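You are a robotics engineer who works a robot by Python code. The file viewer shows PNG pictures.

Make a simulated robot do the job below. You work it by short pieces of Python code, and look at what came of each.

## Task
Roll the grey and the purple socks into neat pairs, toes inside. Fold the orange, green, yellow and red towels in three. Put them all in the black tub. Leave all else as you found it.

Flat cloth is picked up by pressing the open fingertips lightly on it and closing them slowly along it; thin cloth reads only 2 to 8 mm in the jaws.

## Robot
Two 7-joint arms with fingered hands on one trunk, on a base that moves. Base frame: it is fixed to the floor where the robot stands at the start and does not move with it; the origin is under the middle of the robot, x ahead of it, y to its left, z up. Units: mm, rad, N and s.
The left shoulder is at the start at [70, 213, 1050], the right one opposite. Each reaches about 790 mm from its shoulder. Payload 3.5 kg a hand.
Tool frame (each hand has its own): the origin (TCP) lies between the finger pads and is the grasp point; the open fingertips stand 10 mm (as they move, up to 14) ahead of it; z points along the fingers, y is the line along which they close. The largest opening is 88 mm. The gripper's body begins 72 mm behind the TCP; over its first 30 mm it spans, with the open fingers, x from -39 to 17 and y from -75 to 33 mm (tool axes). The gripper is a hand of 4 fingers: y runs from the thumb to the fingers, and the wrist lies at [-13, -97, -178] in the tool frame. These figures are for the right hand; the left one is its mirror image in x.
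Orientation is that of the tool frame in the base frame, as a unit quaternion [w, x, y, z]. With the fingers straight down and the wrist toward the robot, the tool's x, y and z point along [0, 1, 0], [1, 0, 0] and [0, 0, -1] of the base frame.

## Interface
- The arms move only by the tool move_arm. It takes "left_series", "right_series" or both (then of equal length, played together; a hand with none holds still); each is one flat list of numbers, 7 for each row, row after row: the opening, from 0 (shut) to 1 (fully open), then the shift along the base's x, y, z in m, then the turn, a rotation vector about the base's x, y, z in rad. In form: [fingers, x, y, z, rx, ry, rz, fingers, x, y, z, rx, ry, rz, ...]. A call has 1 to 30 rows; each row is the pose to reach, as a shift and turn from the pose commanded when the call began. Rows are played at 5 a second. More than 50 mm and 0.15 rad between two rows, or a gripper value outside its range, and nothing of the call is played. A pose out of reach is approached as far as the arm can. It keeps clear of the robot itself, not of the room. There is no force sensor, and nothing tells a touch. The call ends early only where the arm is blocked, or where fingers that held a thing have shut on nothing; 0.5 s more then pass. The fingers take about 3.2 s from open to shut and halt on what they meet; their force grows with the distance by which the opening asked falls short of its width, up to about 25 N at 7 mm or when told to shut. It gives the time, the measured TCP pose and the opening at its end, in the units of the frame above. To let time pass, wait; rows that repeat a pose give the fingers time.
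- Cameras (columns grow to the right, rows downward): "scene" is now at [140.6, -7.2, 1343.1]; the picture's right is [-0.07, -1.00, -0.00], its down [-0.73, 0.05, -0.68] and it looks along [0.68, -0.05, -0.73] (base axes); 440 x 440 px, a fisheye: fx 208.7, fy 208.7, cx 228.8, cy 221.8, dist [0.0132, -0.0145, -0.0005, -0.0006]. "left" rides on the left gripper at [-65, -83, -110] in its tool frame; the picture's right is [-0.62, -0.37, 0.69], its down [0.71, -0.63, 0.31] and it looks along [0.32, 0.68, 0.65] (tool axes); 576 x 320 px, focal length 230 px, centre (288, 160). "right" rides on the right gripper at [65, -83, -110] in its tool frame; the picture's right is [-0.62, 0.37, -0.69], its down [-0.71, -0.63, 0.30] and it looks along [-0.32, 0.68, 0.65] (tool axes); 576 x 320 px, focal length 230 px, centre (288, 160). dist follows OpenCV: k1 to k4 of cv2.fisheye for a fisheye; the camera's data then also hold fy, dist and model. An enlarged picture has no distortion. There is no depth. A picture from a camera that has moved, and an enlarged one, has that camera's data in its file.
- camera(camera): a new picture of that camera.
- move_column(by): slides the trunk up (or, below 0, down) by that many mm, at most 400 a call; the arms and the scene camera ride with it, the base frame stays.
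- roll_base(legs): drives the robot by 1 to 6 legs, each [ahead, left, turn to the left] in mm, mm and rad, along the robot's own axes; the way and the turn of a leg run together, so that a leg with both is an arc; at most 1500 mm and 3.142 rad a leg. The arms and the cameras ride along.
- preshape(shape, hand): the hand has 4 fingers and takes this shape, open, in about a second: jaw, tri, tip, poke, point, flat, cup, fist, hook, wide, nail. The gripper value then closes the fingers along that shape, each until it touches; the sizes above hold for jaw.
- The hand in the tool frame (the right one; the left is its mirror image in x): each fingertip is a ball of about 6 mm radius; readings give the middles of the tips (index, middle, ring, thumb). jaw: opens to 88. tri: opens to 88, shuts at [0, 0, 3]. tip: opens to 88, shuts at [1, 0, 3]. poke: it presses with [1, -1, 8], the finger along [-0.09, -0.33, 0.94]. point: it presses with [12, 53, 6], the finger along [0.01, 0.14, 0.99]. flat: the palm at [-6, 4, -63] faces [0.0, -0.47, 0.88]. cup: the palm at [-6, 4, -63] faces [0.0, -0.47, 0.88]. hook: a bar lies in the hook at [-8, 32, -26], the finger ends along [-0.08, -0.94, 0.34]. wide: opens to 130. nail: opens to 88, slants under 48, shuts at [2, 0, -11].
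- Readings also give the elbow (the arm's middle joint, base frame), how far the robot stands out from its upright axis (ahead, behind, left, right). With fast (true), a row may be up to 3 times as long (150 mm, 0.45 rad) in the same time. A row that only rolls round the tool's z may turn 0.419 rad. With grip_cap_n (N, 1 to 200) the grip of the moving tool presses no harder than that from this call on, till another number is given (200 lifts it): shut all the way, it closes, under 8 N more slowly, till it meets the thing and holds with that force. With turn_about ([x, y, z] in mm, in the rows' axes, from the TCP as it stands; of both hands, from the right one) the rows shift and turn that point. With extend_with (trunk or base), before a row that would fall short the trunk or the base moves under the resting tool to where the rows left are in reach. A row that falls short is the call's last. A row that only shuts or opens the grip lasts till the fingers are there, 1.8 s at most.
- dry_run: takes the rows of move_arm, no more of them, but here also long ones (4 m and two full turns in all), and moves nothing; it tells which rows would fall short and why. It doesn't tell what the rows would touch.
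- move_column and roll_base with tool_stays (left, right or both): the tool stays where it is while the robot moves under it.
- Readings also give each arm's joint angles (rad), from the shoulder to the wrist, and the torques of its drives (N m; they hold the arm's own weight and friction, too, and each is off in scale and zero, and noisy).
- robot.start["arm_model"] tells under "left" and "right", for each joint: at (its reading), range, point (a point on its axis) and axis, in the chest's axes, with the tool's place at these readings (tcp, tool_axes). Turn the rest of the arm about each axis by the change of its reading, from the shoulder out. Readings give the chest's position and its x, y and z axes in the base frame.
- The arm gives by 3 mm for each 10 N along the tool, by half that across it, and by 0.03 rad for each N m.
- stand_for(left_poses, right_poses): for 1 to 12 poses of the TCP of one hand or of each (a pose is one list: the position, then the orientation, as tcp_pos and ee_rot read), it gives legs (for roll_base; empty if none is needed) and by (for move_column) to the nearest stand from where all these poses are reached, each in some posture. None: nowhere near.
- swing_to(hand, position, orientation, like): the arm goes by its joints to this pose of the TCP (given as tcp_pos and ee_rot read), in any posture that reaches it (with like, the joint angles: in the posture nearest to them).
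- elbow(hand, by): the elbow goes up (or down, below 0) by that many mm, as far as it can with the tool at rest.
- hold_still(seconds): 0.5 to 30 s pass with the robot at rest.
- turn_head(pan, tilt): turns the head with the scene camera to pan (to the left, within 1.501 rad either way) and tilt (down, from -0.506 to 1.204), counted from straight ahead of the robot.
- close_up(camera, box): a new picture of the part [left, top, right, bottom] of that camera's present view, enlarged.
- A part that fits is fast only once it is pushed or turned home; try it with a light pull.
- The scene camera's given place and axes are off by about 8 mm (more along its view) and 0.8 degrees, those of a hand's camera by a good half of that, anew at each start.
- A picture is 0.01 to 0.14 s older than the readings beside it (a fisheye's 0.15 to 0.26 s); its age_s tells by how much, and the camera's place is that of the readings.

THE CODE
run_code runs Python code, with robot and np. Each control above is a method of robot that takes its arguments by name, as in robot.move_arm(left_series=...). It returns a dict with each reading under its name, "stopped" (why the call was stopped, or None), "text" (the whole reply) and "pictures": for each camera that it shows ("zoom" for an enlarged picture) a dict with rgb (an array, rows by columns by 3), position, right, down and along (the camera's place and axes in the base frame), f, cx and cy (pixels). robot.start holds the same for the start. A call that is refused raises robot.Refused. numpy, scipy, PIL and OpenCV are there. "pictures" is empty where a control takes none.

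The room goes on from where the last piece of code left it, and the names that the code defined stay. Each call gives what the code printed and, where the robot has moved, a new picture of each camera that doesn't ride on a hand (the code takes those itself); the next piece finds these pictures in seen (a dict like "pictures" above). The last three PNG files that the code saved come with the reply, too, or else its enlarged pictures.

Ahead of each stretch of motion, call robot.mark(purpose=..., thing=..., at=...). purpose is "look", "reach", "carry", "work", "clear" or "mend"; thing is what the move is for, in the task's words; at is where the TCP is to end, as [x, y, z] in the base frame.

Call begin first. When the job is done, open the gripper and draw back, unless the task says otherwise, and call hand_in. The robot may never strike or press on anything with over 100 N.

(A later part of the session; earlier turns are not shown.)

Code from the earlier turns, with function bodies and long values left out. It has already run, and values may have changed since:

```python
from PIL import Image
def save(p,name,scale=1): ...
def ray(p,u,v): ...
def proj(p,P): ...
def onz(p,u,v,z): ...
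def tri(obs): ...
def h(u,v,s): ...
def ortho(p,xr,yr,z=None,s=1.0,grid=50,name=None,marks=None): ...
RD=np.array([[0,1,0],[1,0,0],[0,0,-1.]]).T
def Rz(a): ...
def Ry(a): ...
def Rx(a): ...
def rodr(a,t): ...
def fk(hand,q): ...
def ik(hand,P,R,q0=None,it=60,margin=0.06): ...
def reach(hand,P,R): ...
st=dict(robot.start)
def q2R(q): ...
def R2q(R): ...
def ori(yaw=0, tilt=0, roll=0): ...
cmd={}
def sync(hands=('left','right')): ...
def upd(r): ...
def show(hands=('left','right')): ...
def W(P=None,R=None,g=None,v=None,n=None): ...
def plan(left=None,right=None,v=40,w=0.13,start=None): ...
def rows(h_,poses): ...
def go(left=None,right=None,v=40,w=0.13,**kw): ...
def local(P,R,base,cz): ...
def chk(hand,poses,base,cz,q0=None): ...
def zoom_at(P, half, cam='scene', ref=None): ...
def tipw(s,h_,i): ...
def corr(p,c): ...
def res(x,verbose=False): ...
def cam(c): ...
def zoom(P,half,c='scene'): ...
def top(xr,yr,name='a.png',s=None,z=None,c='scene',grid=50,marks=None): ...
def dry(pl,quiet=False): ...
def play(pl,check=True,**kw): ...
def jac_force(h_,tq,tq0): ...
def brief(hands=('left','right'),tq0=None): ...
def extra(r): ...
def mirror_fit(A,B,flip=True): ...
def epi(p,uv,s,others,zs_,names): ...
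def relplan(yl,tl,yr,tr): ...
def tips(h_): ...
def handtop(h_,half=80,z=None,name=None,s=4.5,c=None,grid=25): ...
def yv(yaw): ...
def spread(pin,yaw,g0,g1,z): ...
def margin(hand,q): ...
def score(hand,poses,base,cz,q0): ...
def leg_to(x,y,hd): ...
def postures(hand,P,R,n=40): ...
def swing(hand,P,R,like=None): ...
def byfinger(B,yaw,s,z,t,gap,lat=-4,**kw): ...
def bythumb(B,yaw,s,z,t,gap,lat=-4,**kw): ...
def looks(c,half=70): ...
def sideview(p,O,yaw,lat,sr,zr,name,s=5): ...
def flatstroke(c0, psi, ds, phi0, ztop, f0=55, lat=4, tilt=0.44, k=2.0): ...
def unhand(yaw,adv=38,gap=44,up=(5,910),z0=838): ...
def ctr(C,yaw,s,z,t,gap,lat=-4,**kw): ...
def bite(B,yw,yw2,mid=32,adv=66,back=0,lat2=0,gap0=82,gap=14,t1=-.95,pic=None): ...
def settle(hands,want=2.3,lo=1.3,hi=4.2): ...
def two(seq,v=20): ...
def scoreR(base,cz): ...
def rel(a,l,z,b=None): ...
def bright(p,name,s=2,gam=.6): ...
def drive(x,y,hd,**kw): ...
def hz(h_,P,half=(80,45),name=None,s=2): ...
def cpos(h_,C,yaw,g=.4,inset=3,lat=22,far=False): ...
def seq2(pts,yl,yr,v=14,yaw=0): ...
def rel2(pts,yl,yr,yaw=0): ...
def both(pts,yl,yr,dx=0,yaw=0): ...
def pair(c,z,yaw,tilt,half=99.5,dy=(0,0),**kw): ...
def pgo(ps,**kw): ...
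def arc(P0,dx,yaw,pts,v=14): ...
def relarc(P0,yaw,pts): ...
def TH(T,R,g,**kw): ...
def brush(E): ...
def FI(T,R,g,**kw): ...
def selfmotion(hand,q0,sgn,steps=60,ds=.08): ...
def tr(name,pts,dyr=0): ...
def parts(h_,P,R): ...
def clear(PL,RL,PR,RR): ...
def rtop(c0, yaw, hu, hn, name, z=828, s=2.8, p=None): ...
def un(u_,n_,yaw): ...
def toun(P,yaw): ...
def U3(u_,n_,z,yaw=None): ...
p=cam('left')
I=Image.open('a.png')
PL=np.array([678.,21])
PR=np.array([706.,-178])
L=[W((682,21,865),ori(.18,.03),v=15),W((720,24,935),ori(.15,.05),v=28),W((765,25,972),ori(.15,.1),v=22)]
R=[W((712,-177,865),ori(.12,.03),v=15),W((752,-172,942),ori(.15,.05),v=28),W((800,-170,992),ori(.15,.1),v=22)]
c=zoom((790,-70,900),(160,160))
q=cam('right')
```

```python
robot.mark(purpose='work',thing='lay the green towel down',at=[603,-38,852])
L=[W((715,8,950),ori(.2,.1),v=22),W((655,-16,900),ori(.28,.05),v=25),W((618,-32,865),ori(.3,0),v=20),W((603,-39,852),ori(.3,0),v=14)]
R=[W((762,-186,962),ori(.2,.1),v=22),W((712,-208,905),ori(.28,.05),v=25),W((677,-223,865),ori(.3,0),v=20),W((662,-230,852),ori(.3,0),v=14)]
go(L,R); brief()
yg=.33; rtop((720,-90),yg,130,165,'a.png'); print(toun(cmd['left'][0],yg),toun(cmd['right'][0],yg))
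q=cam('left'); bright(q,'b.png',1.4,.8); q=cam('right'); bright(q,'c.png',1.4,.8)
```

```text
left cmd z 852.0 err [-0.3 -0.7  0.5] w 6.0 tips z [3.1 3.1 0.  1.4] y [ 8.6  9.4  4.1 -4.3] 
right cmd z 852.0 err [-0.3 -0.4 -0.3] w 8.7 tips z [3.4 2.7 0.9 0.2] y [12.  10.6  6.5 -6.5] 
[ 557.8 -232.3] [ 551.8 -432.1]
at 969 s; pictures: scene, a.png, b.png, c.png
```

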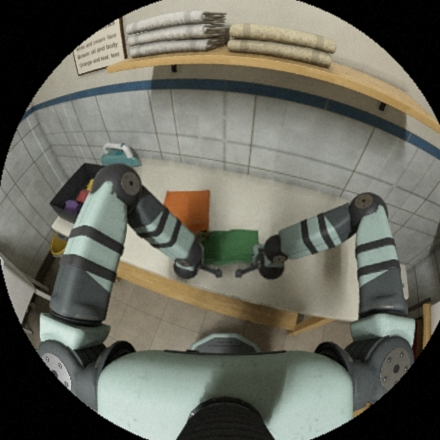

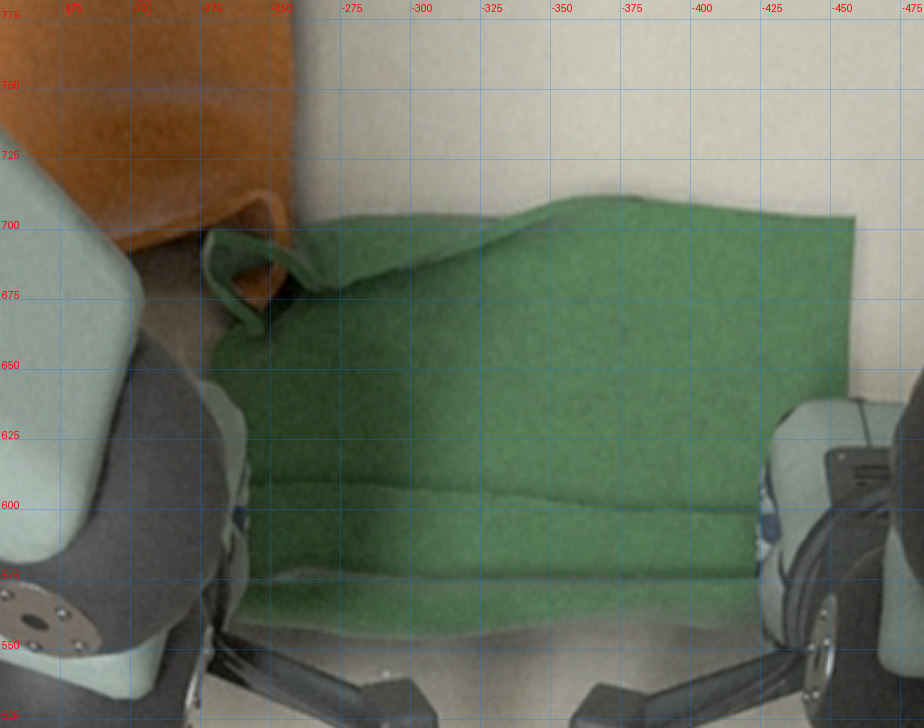

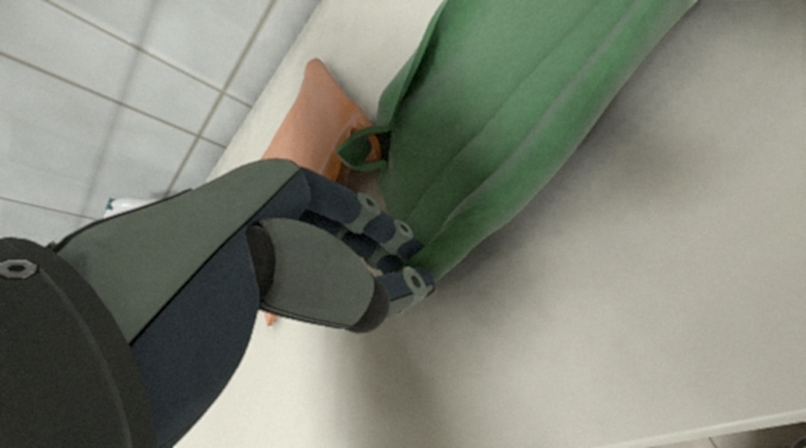

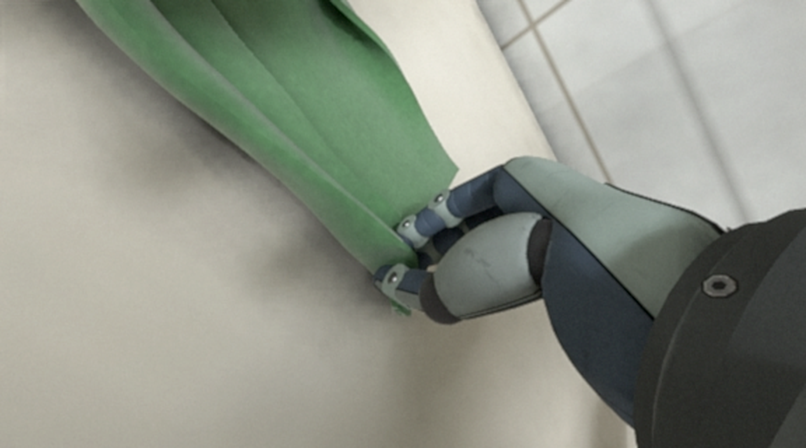

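```python
robot.mark(purpose='work',thing='second fold of the green towel',at=list(U3(655,-234,855)))
A4=[(.2,877,-.15),(.5,888,-.4),(.8,875,-.65),(1,855,-.8)]
go(left=arc(un(558,-234,yg),98,yg,A4),right=arc(un(552,-433,yg),118,yg,A4)); brief()
rtop((720,-90),yg,130,165,'a.png'); print(toun(cmd['left'][0],yg),toun(cmd['right'][0],yg))
q=cam('left'); bright(q,'b.png',1.4,.8); q=cam('right'); bright(q,'c.png',1.4,.8)
```

```text
DRY: right hand would fall short: row 12 (row 12: the arm is stretched; short by 7.0 mm and 0.035 rad; the last pose is in reach with the trunk moved by -50.0 mm; with extend_with the robot looks for a place from which the rows are in reach)
Traceback (most recent call last):
  File "code305", line 3, in <module>
    go(left=arc(un(558,-234,yg),98,yg,A4),right=arc(un(552,-433,yg),118,yg,A4)); brief()
    ~~^^^^^^^^^^^^^^^^^^^^^^^^^^^^^^^^^^^^^^^^^^^^^^^^^^^^^^^^^^^^^^^^^^^^^^^^^
  File "code7", line 60, in go
    def go(left=None,right=None,v=40,w=0.13,**kw): return play(plan(left,right,v,w),**kw)
                                                          ~~~~^^^^^^^^^^^^^^^^^^^^^^^^^^^
  File "code14", line 13, in play
    if check and not dry(pl,True): raise RuntimeError('would fall short')
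                                   ^^^^^^^^^^^^^^^^^^^^^^^^^^^^^^^^^^^^^^
RuntimeError: would fall short
at 969 s; pictures: scene
```

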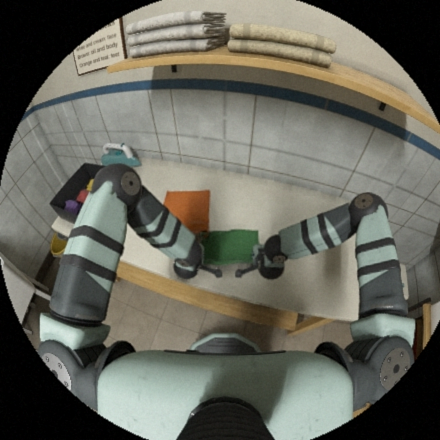

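```python
A4=[(.2,877,-.12),(.5,888,-.33),(.8,875,-.53),(1,855,-.65)]
go(left=arc(un(558,-234,yg),98,yg,A4),right=arc(un(552,-433,yg),118,yg,A4)); brief()
rtop((720,-90),yg,130,165,'a.png'); print(toun(cmd['left'][0],yg),toun(cmd['right'][0],yg))
q=cam('left'); bright(q,'b.png',1.4,.8); q=cam('right'); bright(q,'c.png',1.4,.8)
```

```text
left cmd z 855.0 err [-0.4  0.7  0.3] w 5.4 tips z [ 3.   3.2 -0.4  2.1] y [ 7.7  8.7  2.9 -7.2] 
right cmd z 855.0 err [ 0.  -0.2 -0.2] w 8.5 tips z [ 2.1  1.9 -0.6  2.2] y [10.   9.5  6.5 -7. ] 
[ 656. -234.] [ 670. -433.]
at 973 s; pictures: scene, a.png, b.png, c.png
```

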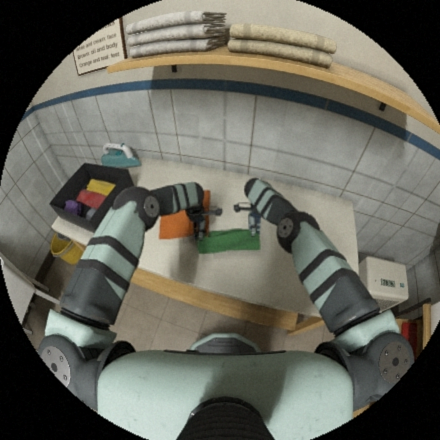

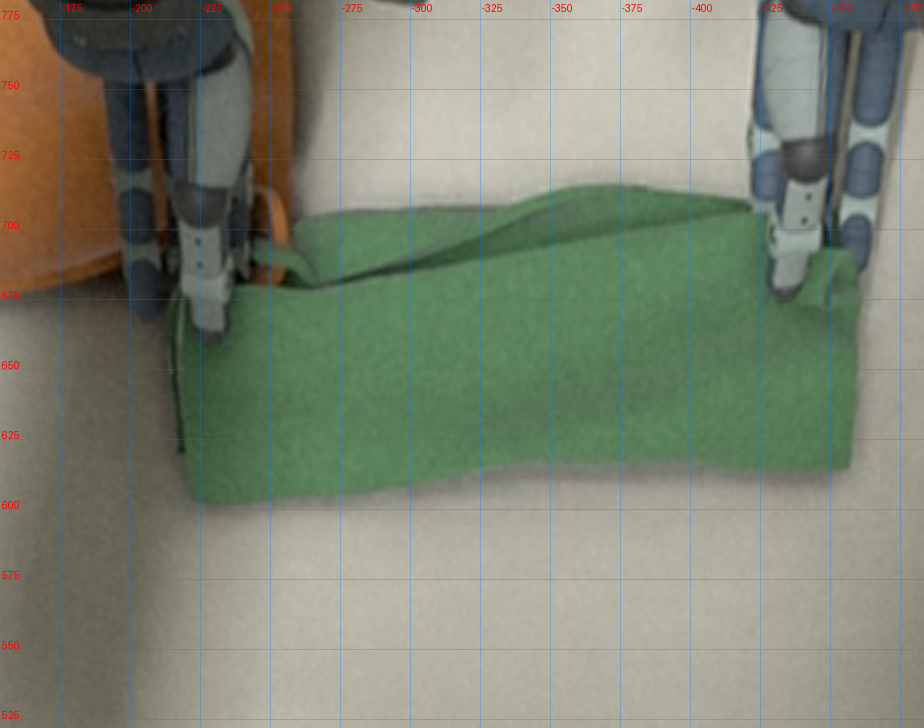

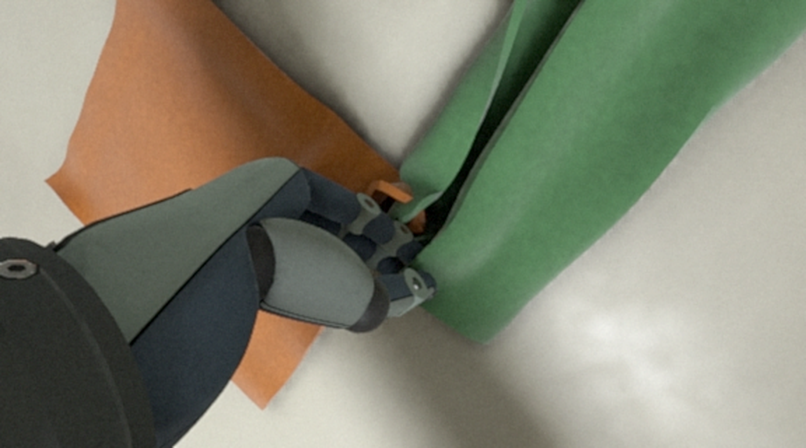

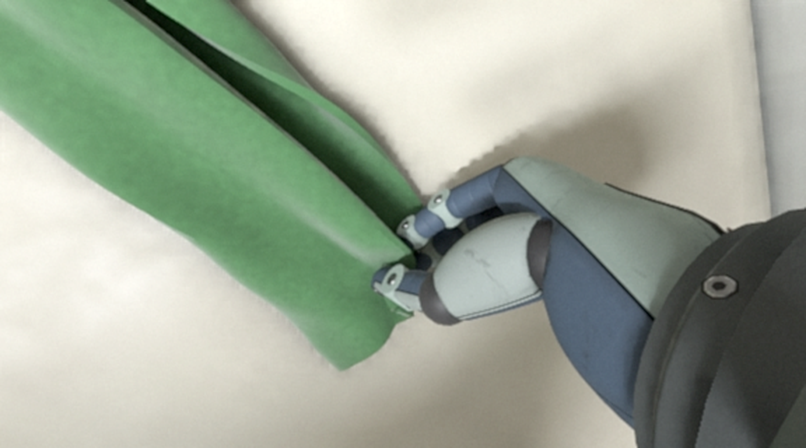

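```python
robot.mark(purpose='clear',thing='folded green towel',at=list(U3(672,-234,900)))
B4=[(0,857,-.6,.25,4),(12,875,-.45,.3,2),(16,905,-.15,.35,3)]
go(left=relarc(cmd['left'][0],yg,B4),right=relarc(cmd['right'][0],yg,B4)); brief()
print(st['left_elbow'],st['right_elbow'],np.round(st['right_joint angles'],2),np.round(st['left_joint angles'],2))
rtop((720,-90),yg,130,165,'a.png',z=833)
q=cam('left'); bright(q,'b.png',1.4,.8); q=cam('right'); bright(q,'c.png',1.4,.8)
```

```text
left cmd z 905.0 err [-0.8  0.5  0.8] w 30.8 tips z [ 3.9  2.4 -0.2  2.6] y [ 22.1  20.7  21.9 -22.9] 
right cmd z 905.0 err [-0.5  0.5  0.6] w 29.8 tips z [2.4 3.2 1.1 2.9] y [ 20.7  21.2  21.4 -22.4] 
[478.1, 49.0, 1329.9] [627.9, -426.9, 1254.0] [ 1.62  0.35  1.12  1.38  0.89  0.3  -0.58] [ 1.92  0.03  0.52  1.52  0.52  0.11 -0.03]
at 976 s; pictures: scene, a.png, b.png, c.png
```

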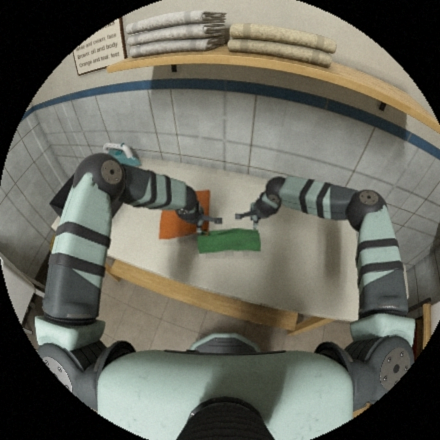

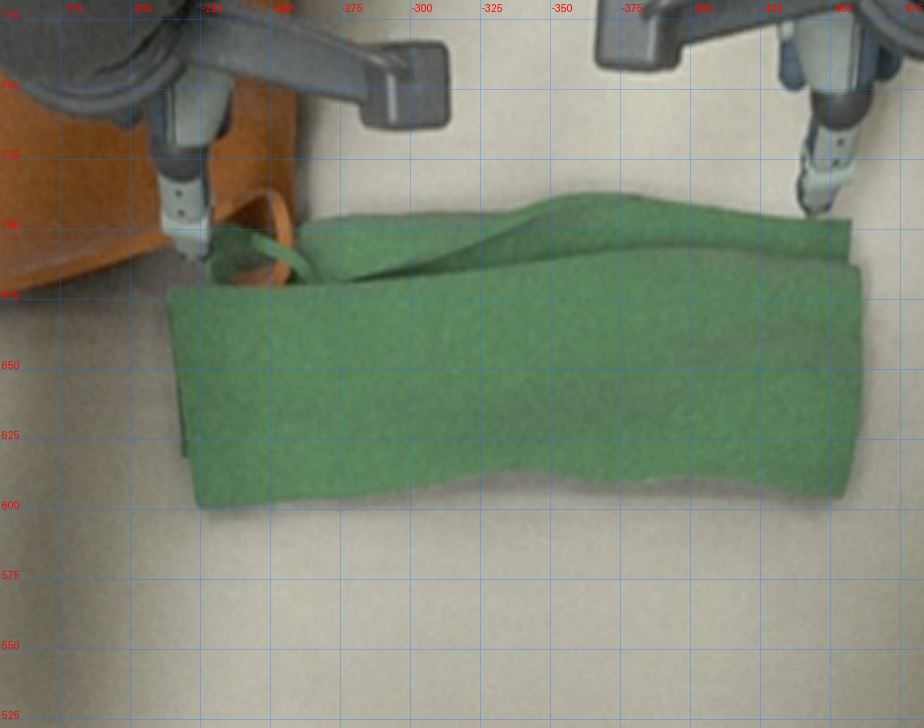

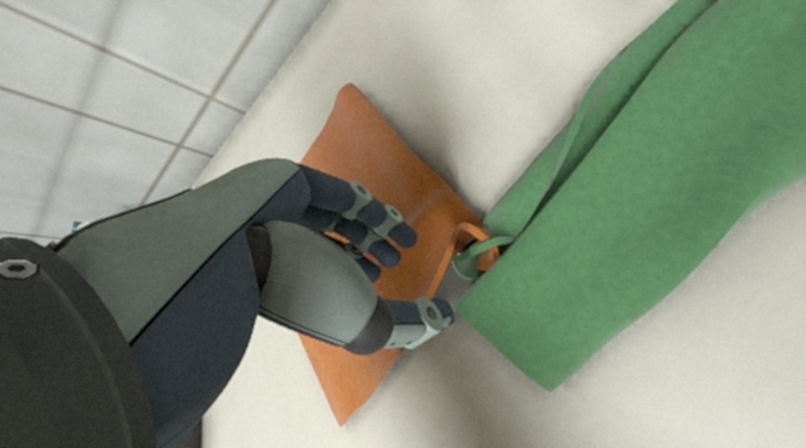

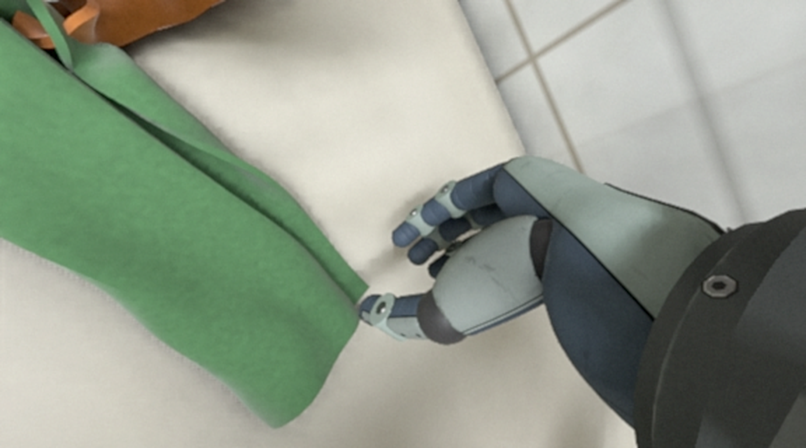

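```python
robot.mark(purpose='reach',thing='far corners of the orange towel',at=[896,245,830])
go([W(cmd['left'][0]+[0,0,70],ori(.2,0),.4)],[W(cmd['right'][0]+[0,0,70],ori(.45,0),.4)])
drive(272,-15,0.3)
r=upd(robot.move_column(by=-50)); sync(); print(cmd['left'][0],cmd['right'][0],st['chest position'],st['left_elbow'])
rtop((800,140),yg,170,170,'a.png',z=824,s=2.7)
q=cam('left'); bright(q,'b.png',1.4,.8); q=cam('right'); bright(q,'c.png',1.4,.8)
```

```text
base [274.2, -18.2, 0.295]
[786.4 231.8 925.9] [861.9  46.7 926.7] [279.6, -16.5, 1204.2] [528.8, 298.0, 1338.2]
at 981 s; pictures: scene, a.png, b.png, c.png
```

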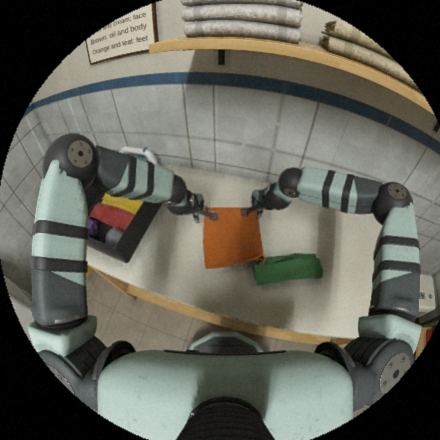

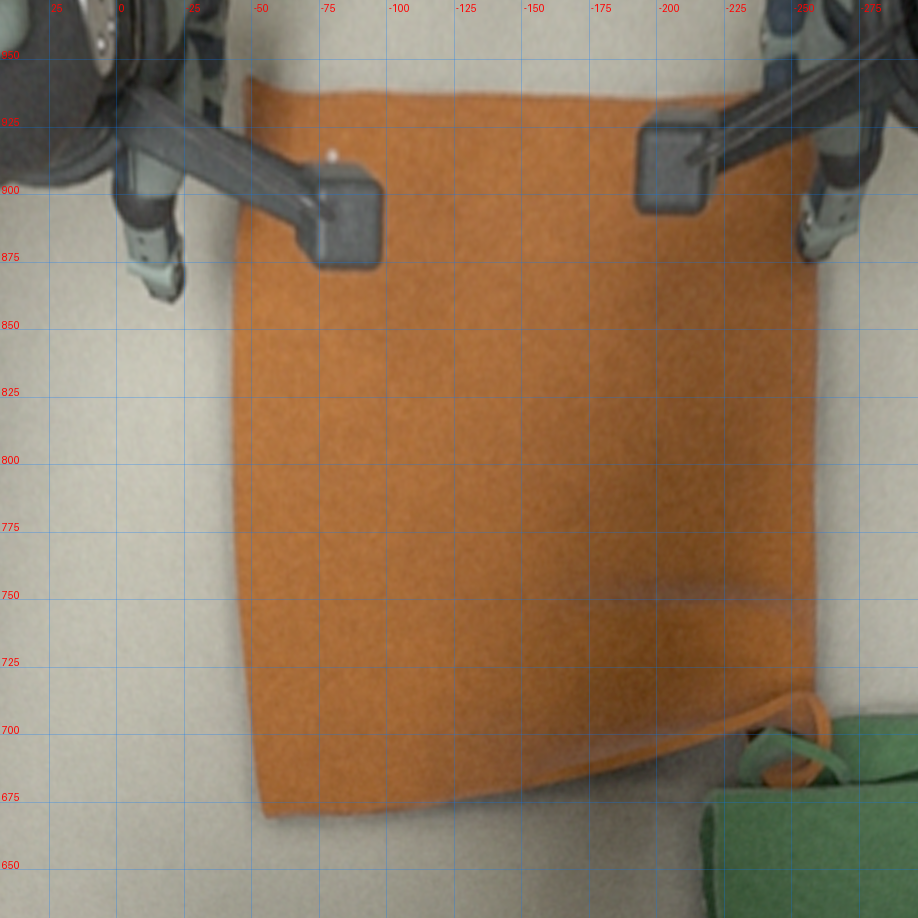

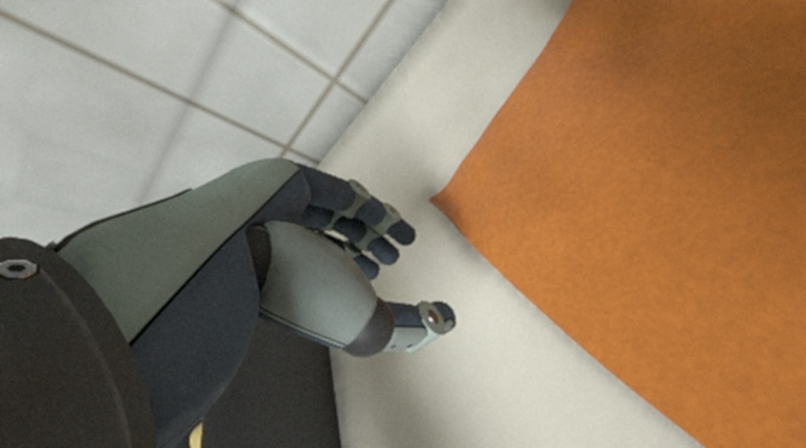

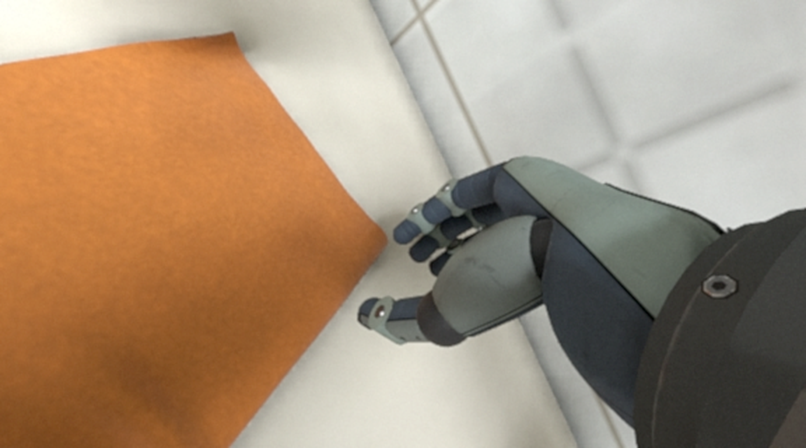

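```python
PL=un(911,-67,yg); PR=un(909,-238,yg); yl,yr=yg-.14,yg+.14
print(clear((*PL,830),ori(yl,0),(*PR,830),ori(yr,0)))
L=[W((*PL,860),ori(yl,0),.4,v=25)]; R=[W((*PR,860),ori(yr,0),.4,v=25)]
print(dry(plan(L+[W((*PL,828))],R+[W((*PR,828))])))
go(L,R); brief()
for h_,nm in (('left','a.png'),('right','b.png')):
    p=cam(h_); c0=cmd[h_][0]; rtop(c0[:2],yg,60,60,nm,z=823.5,s=6,p=p); print(h_,[toun(t,yg) for t in tips(h_)])
```

```text
(21, 0, 0)
DRY: every row is in reach
True
left cmd z 860.0 err [ 1.6  0.9 -1.1] w 34.5 tips z [ 3.   3.7 -0.2  3.1] y [ 23.5  22.5  23.6 -24.2] 
right cmd z 860.0 err [ 2.8  1.4 -2. ] w 33.8 tips z [2.7 3.2 0.4 3.8] y [ 22.3  23.2  23.5 -23.3] 
left [array([935.4, -74.8]), array([936.5, -60.3]), array([939.4, -47.5]), array([888.9, -63.1])]
right [array([ 933.5, -229.3]), array([ 936.4, -244. ]), array([ 938.6, -257.4]), array([ 889. , -240.7])]
at 983 s; pictures: scene, a.png, b.png
```

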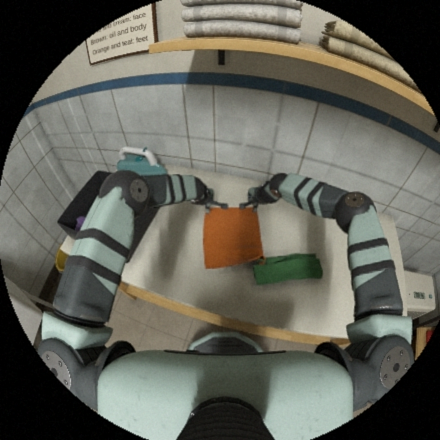

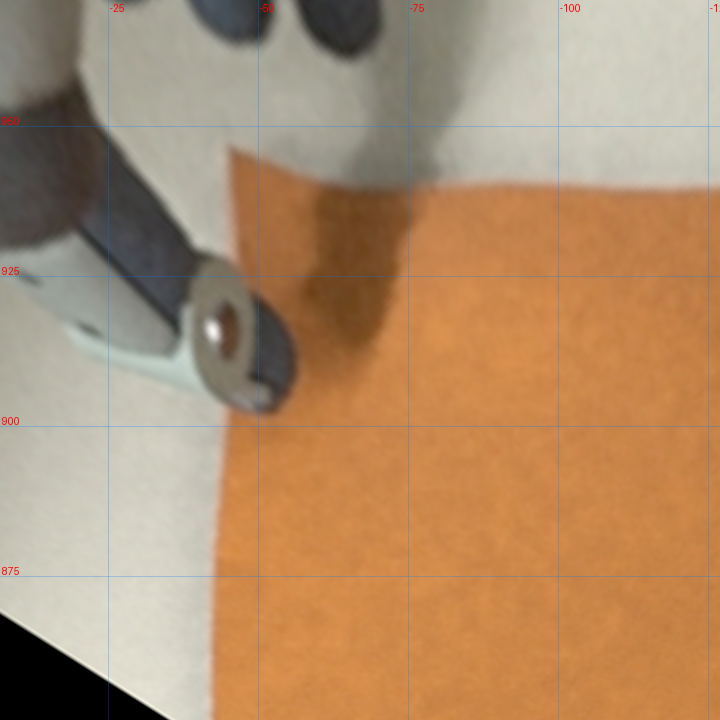

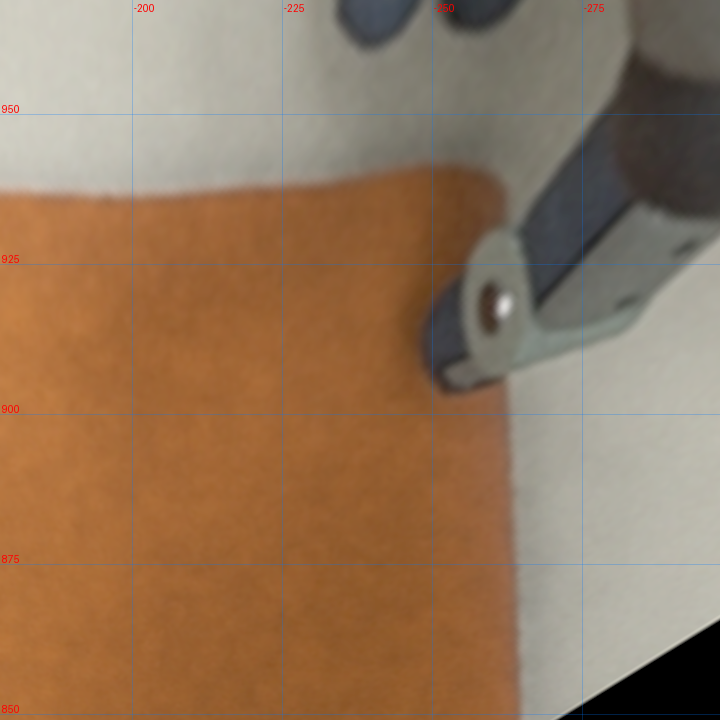

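```python
PL=un(910,-67,yg); PR=un(908,-239,yg)
go([W((*PL,843)),W((*PL,830),v=7)],[W((*PR,843)),W((*PR,830.5),v=7)]); brief(); settle(['left','right'],want=3,lo=2,hi=5)
go([W(g=0,n=8)],[W(g=0,n=8)],grip_cap_n=12); brief()
hz('left',cmd['left'][0],(80,45),'b.png',1.3); hz('right',cmd['right'][0],(80,45),'c.png',1.3)
rtop((800,140),yg,170,170,'a.png',z=824,s=2.7)
```

```text
left cmd z 830.0 err [2.  0.8 3.9] w 34.9 tips z [ 3.   3.7 -0.2  1.8] y [ 23.5  22.5  23.6 -24.3] 
right cmd z 830.5 err [2.6 1.5 3.1] w 35.2 tips z [2.7 3.2 0.4 2.3] y [ 22.3  23.2  23.5 -23.7] 
left cmd z 830.0 err [3.5 0.2 3.4] w 12.4 tips z [ 3.4  3.7  0.1 -0.5] y [10.5 12.3  8.3 -4.4] 
right cmd z 830.5 err [3.1 2.  2.1] w 13.9 tips z [3.  2.9 0.2 0.5] y [11.2 12.8  9.5 -8.3]
at 986 s; pictures: scene, b.png, c.png, a.png
```

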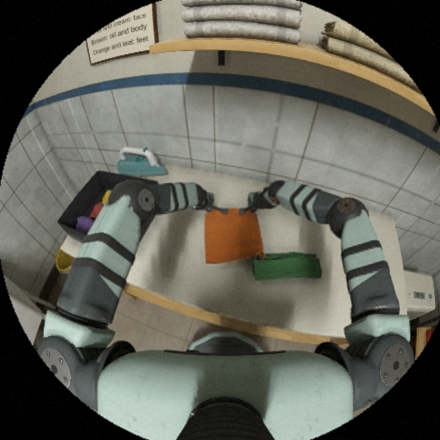

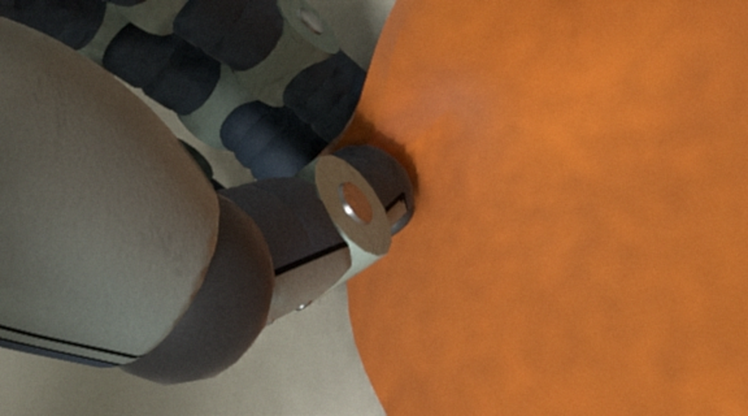

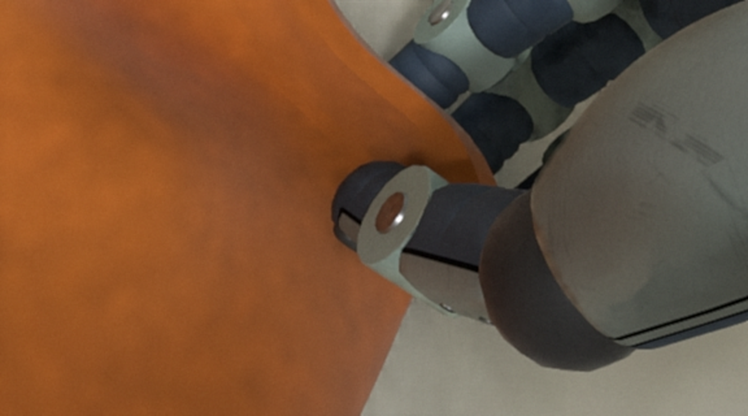

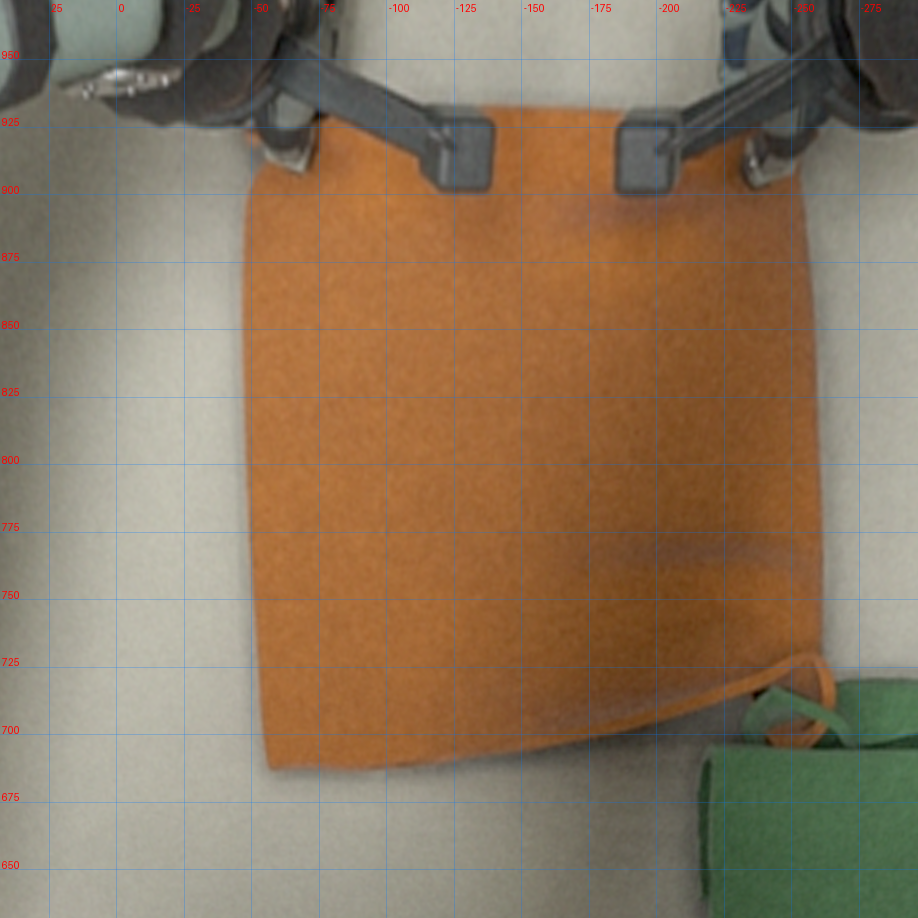

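```python
robot.mark(purpose='work',thing='fold the far third of the orange towel',at=list(U3(820,-67,850)))
def arc2(P0,dx,yaw,hy,pts,v=14):
    u=yv(yaw); return [W(np.array([P0[0],P0[1],0])+u*(f*dx)+[0,0,z],Rz(yaw)@Ry(-t)@Rz(hy-yaw)@RD,v=v) for f,z,t in pts]
A2=[(.04,853,.05),(.21,873,.22),(.52,879,.42),(.76,867,.58),(1,850,.68)]
L=arc2(PL,-91,yg,yl,A2); R=arc2(PR,-89,yg,yr,A2)
print([clear(l['P'],l['R'],r_['P'],r_['R']) for l,r_ in zip(L,R)])
go(L,R); brief(); print(st['left_elbow'],st['right_elbow'])
rtop((800,140),yg,170,170,'a.png',z=826,s=2.7)
q=cam('left'); bright(q,'b.png',1.4,.8); q=cam('right'); bright(q,'c.png',1.4,.8)
```

```text
[(22, 0, 0), (22, 0, 0), (22, 0, 0), (22, 0, 0), (22, 0, 0)]
left cmd z 850.0 err [ 1.3  1.3 -1.1] w 10.5 tips z [ 3.4  3.2  0.3 -0.9] y [10.5 11.9  6.3 -2.3] 
right cmd z 850.0 err [ 2.3  1.2 -2. ] w 10.7 tips z [ 4.1  4.3  0.2 -0.1] y [12.1 12.2  6.  -5. ] 
[570.1, 264.9, 1191.1] [698.0, -166.0, 1178.0]
at 989 s; pictures: scene, a.png, b.png, c.png
```

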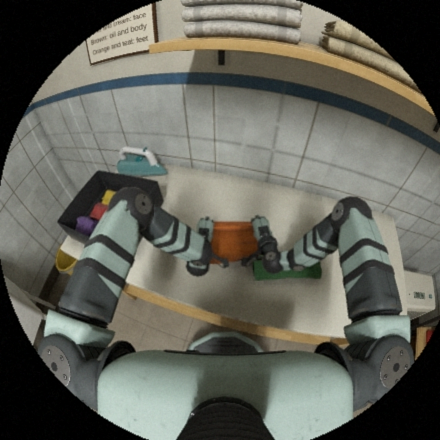

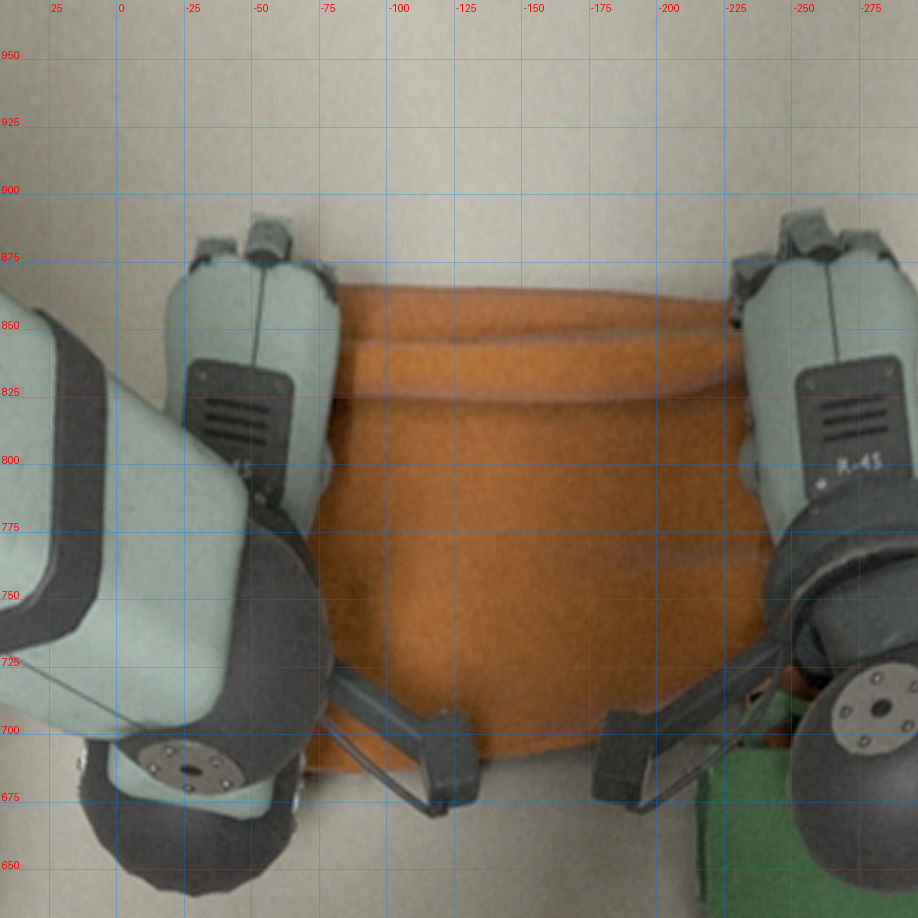

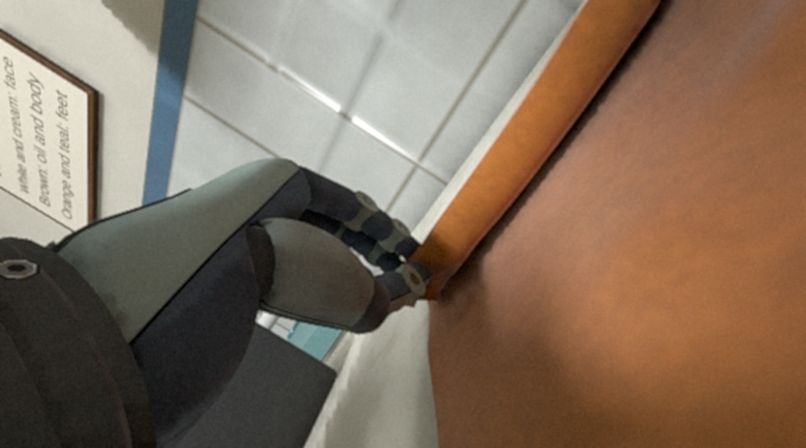

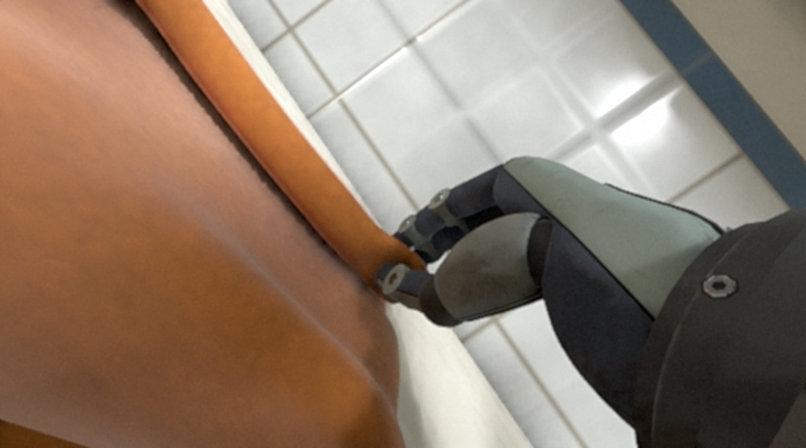

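```python
robot.mark(purpose='clear',thing='orange towel hem',at=list(U3(770,-67,885)))
def relarc2(P0,yaw,hy,pts):
    u=yv(yaw); return [W(np.array([P0[0],P0[1],0])+u*d+[0,0,z],Rz(yaw)@Ry(-t)@Rz(hy-yaw)@RD,g,n=n) for d,z,t,g,n in pts]
B5=[(-4,854,.55,.3,5),(-10,853,.15,.35,4),(-35,853,-.03,.35,3),(-52,862,-.05,.35,2),(-50,892,0,.4,2),(20,880,0,.42,3)]
go(relarc2(cmd['left'][0],yg,yl,B5),relarc2(cmd['right'][0],yg,yr,B5)); brief()
rtop((800,140),yg,150,150,'a.png',z=827,s=3)
for h_,nm in (('left','b.png'),('right','c.png')):
    p=cam(h_); c0=cmd[h_][0]; rtop(c0[:2],yg,70,60,nm,z=828,s=5,p=p)
```

```text
left cmd z 880.0 err [ 0.6  0.6 -0.3] w 36.0 tips z [ 4.5  3.9 -0.1  3.5] y [ 24.2  24.9  24.6 -25.1] 
right cmd z 880.0 err [ 1.6  1.1 -1.8] w 36.4 tips z [2.9 3.  0.5 2. ] y [ 23.2  25.6  24.1 -23.8]
at 993 s; pictures: scene, a.png, b.png, c.png
```

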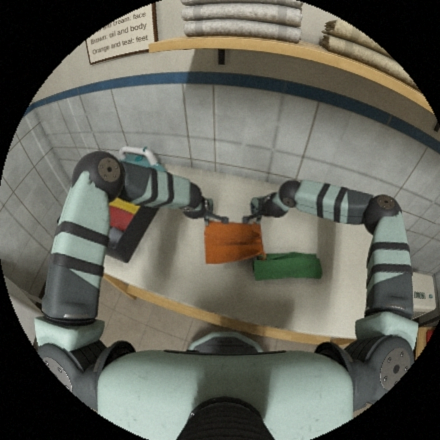

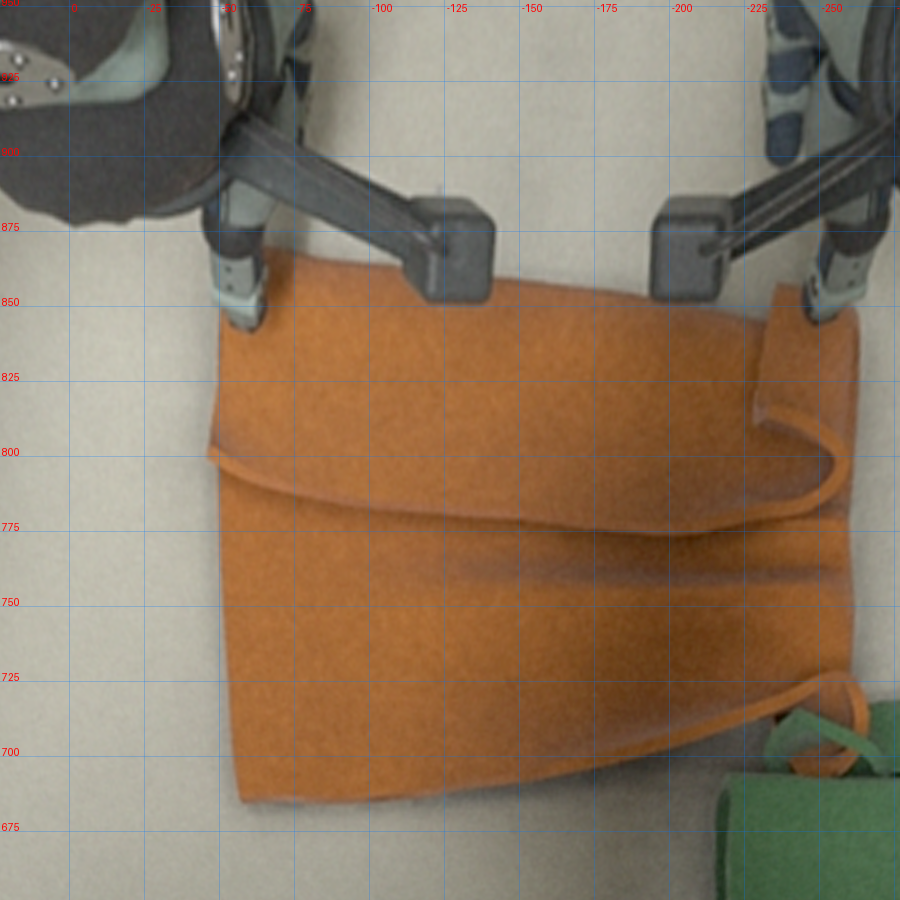

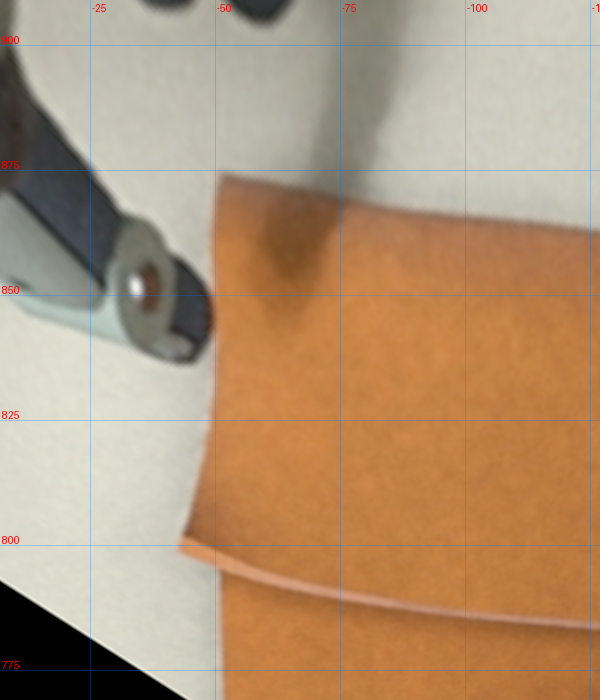

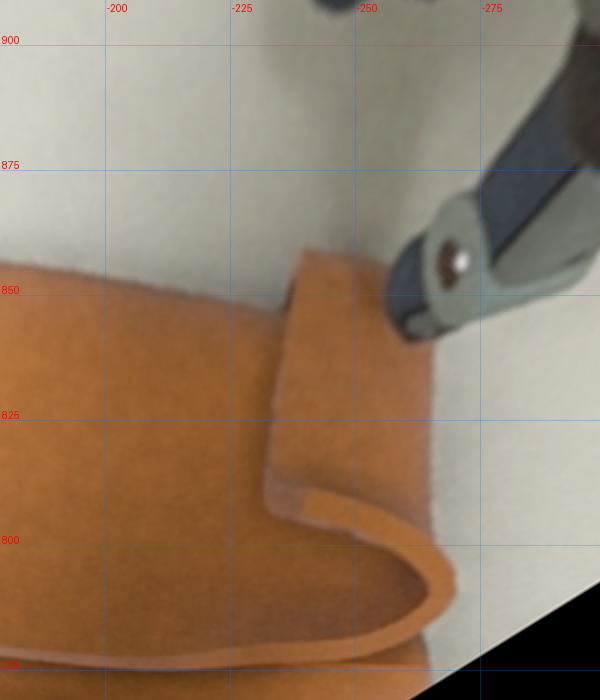

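```python
robot.mark(purpose='mend',thing='turn out the orange side hem',at=list(U3(828,-320,850)))
Rs=ori(yg+1.35,-.3)
L=[W(U3(835,-72,860),ori(yl,0),.1,v=25),W(U3(835,-72,835.5),v=8)]
R=[FI(U3(824,-218,868),Rs,.5,v=25),FI(U3(824,-218,836),Rs,.5,v=8)]
print([clear(l['P'],ori(yl,0),r_['P'],r_['R']) for l,r_ in zip(L,R)])
go(L,R); brief(); print([toun(t,yg) for t in tips('right')],np.round(tips('right'))[:,2])
q=hz('right',U3(830,-240,835),(110,62),'b.png',1.4)
```

```text
[(81, 0, 5), (83, 0, 5)]
left cmd z 835.5 err [1.2 0.4 1.1] w 7.6 tips z [ 3.   2.5 -0.5  0.8] y [ 7.6  9.2 10.5 -7.4] 
right cmd z 847.1 err [ 2.2  1.6 -1.7] w 43.2 tips z [ 3.3  2.7 -0.3  1.9] y [ 27.9  27.8  28.4 -28.4] 
[array([ 821.5, -216.2]), array([ 836.1, -219.4]), array([ 851.2, -221.3]), array([ 814.7, -269.4])] [834. 835. 837. 852.]
at 997 s; pictures: scene, b.png
```

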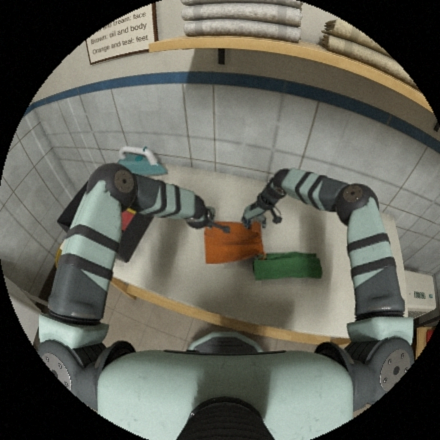

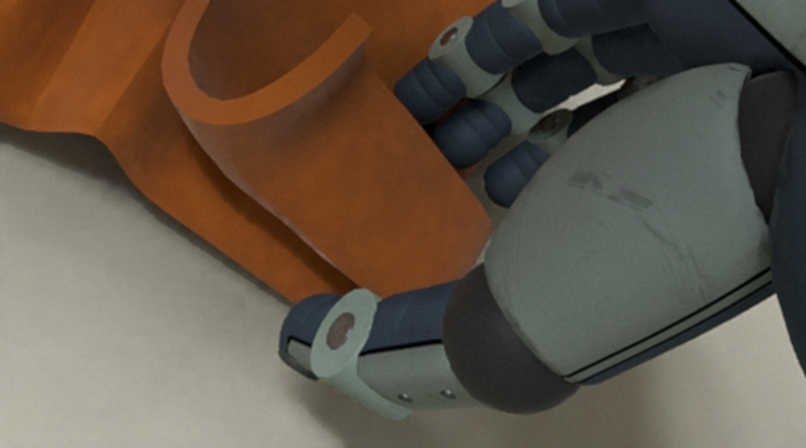

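```python
import inspect
print(cmd)
brief()
```

```text
{'left': [array([813.27645489, 202.46087998, 835.5       ]), array([[-0.18885889,  0.98200424,  0.        ],
       [ 0.98200424,  0.18885889,  0.        ],
       [ 0.        ,  0.        , -1.        ]]), 0.1], 'right': [array([852.99898049,  35.06542327, 847.14057525]), array([[-0.9940432 , -0.10411902,  0.03220779],
       [-0.10898675,  0.94964574, -0.29375985],
       [ 0.        , -0.29552021, -0.95533649]]), 0.5]}
left cmd z 835.5 err [1.2 0.4 1.1] w 7.6 tips z [ 3.   2.5 -0.5  0.8] y [ 7.6  9.2 10.5 -7.4] 
right cmd z 847.1 err [ 2.2  1.6 -1.7] w 43.2 tips z [ 3.3  2.7 -0.3  1.9] y [ 27.9  27.8  28.4 -28.4]
at 997 s; pictures: none, as the robot has not moved
```

```python
rtop(U3(760,-200,828),yg,190,240,'a.png',s=2.2)
p=cam('right'); Image.fromarray(np.asarray(p['rgb']).astype(np.uint8)).resize((1152,640)).save('b.png')
p=cam('scene'); Image.fromarray(np.asarray(p['rgb']).astype(np.uint8)).resize((880,880)).save('c.png')
print(tips('right'))
```

```text
[array([847.2480626 ,  61.70260722, 834.0873379 ]), array([862.05694842,  63.36970162, 834.63295426]), array([877.02590683,  66.43451054, 837.2668165 ]), array([858.07692724,   9.14008717, 851.90803309])]
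at 997 s; pictures: a.png, b.png, c.png
```

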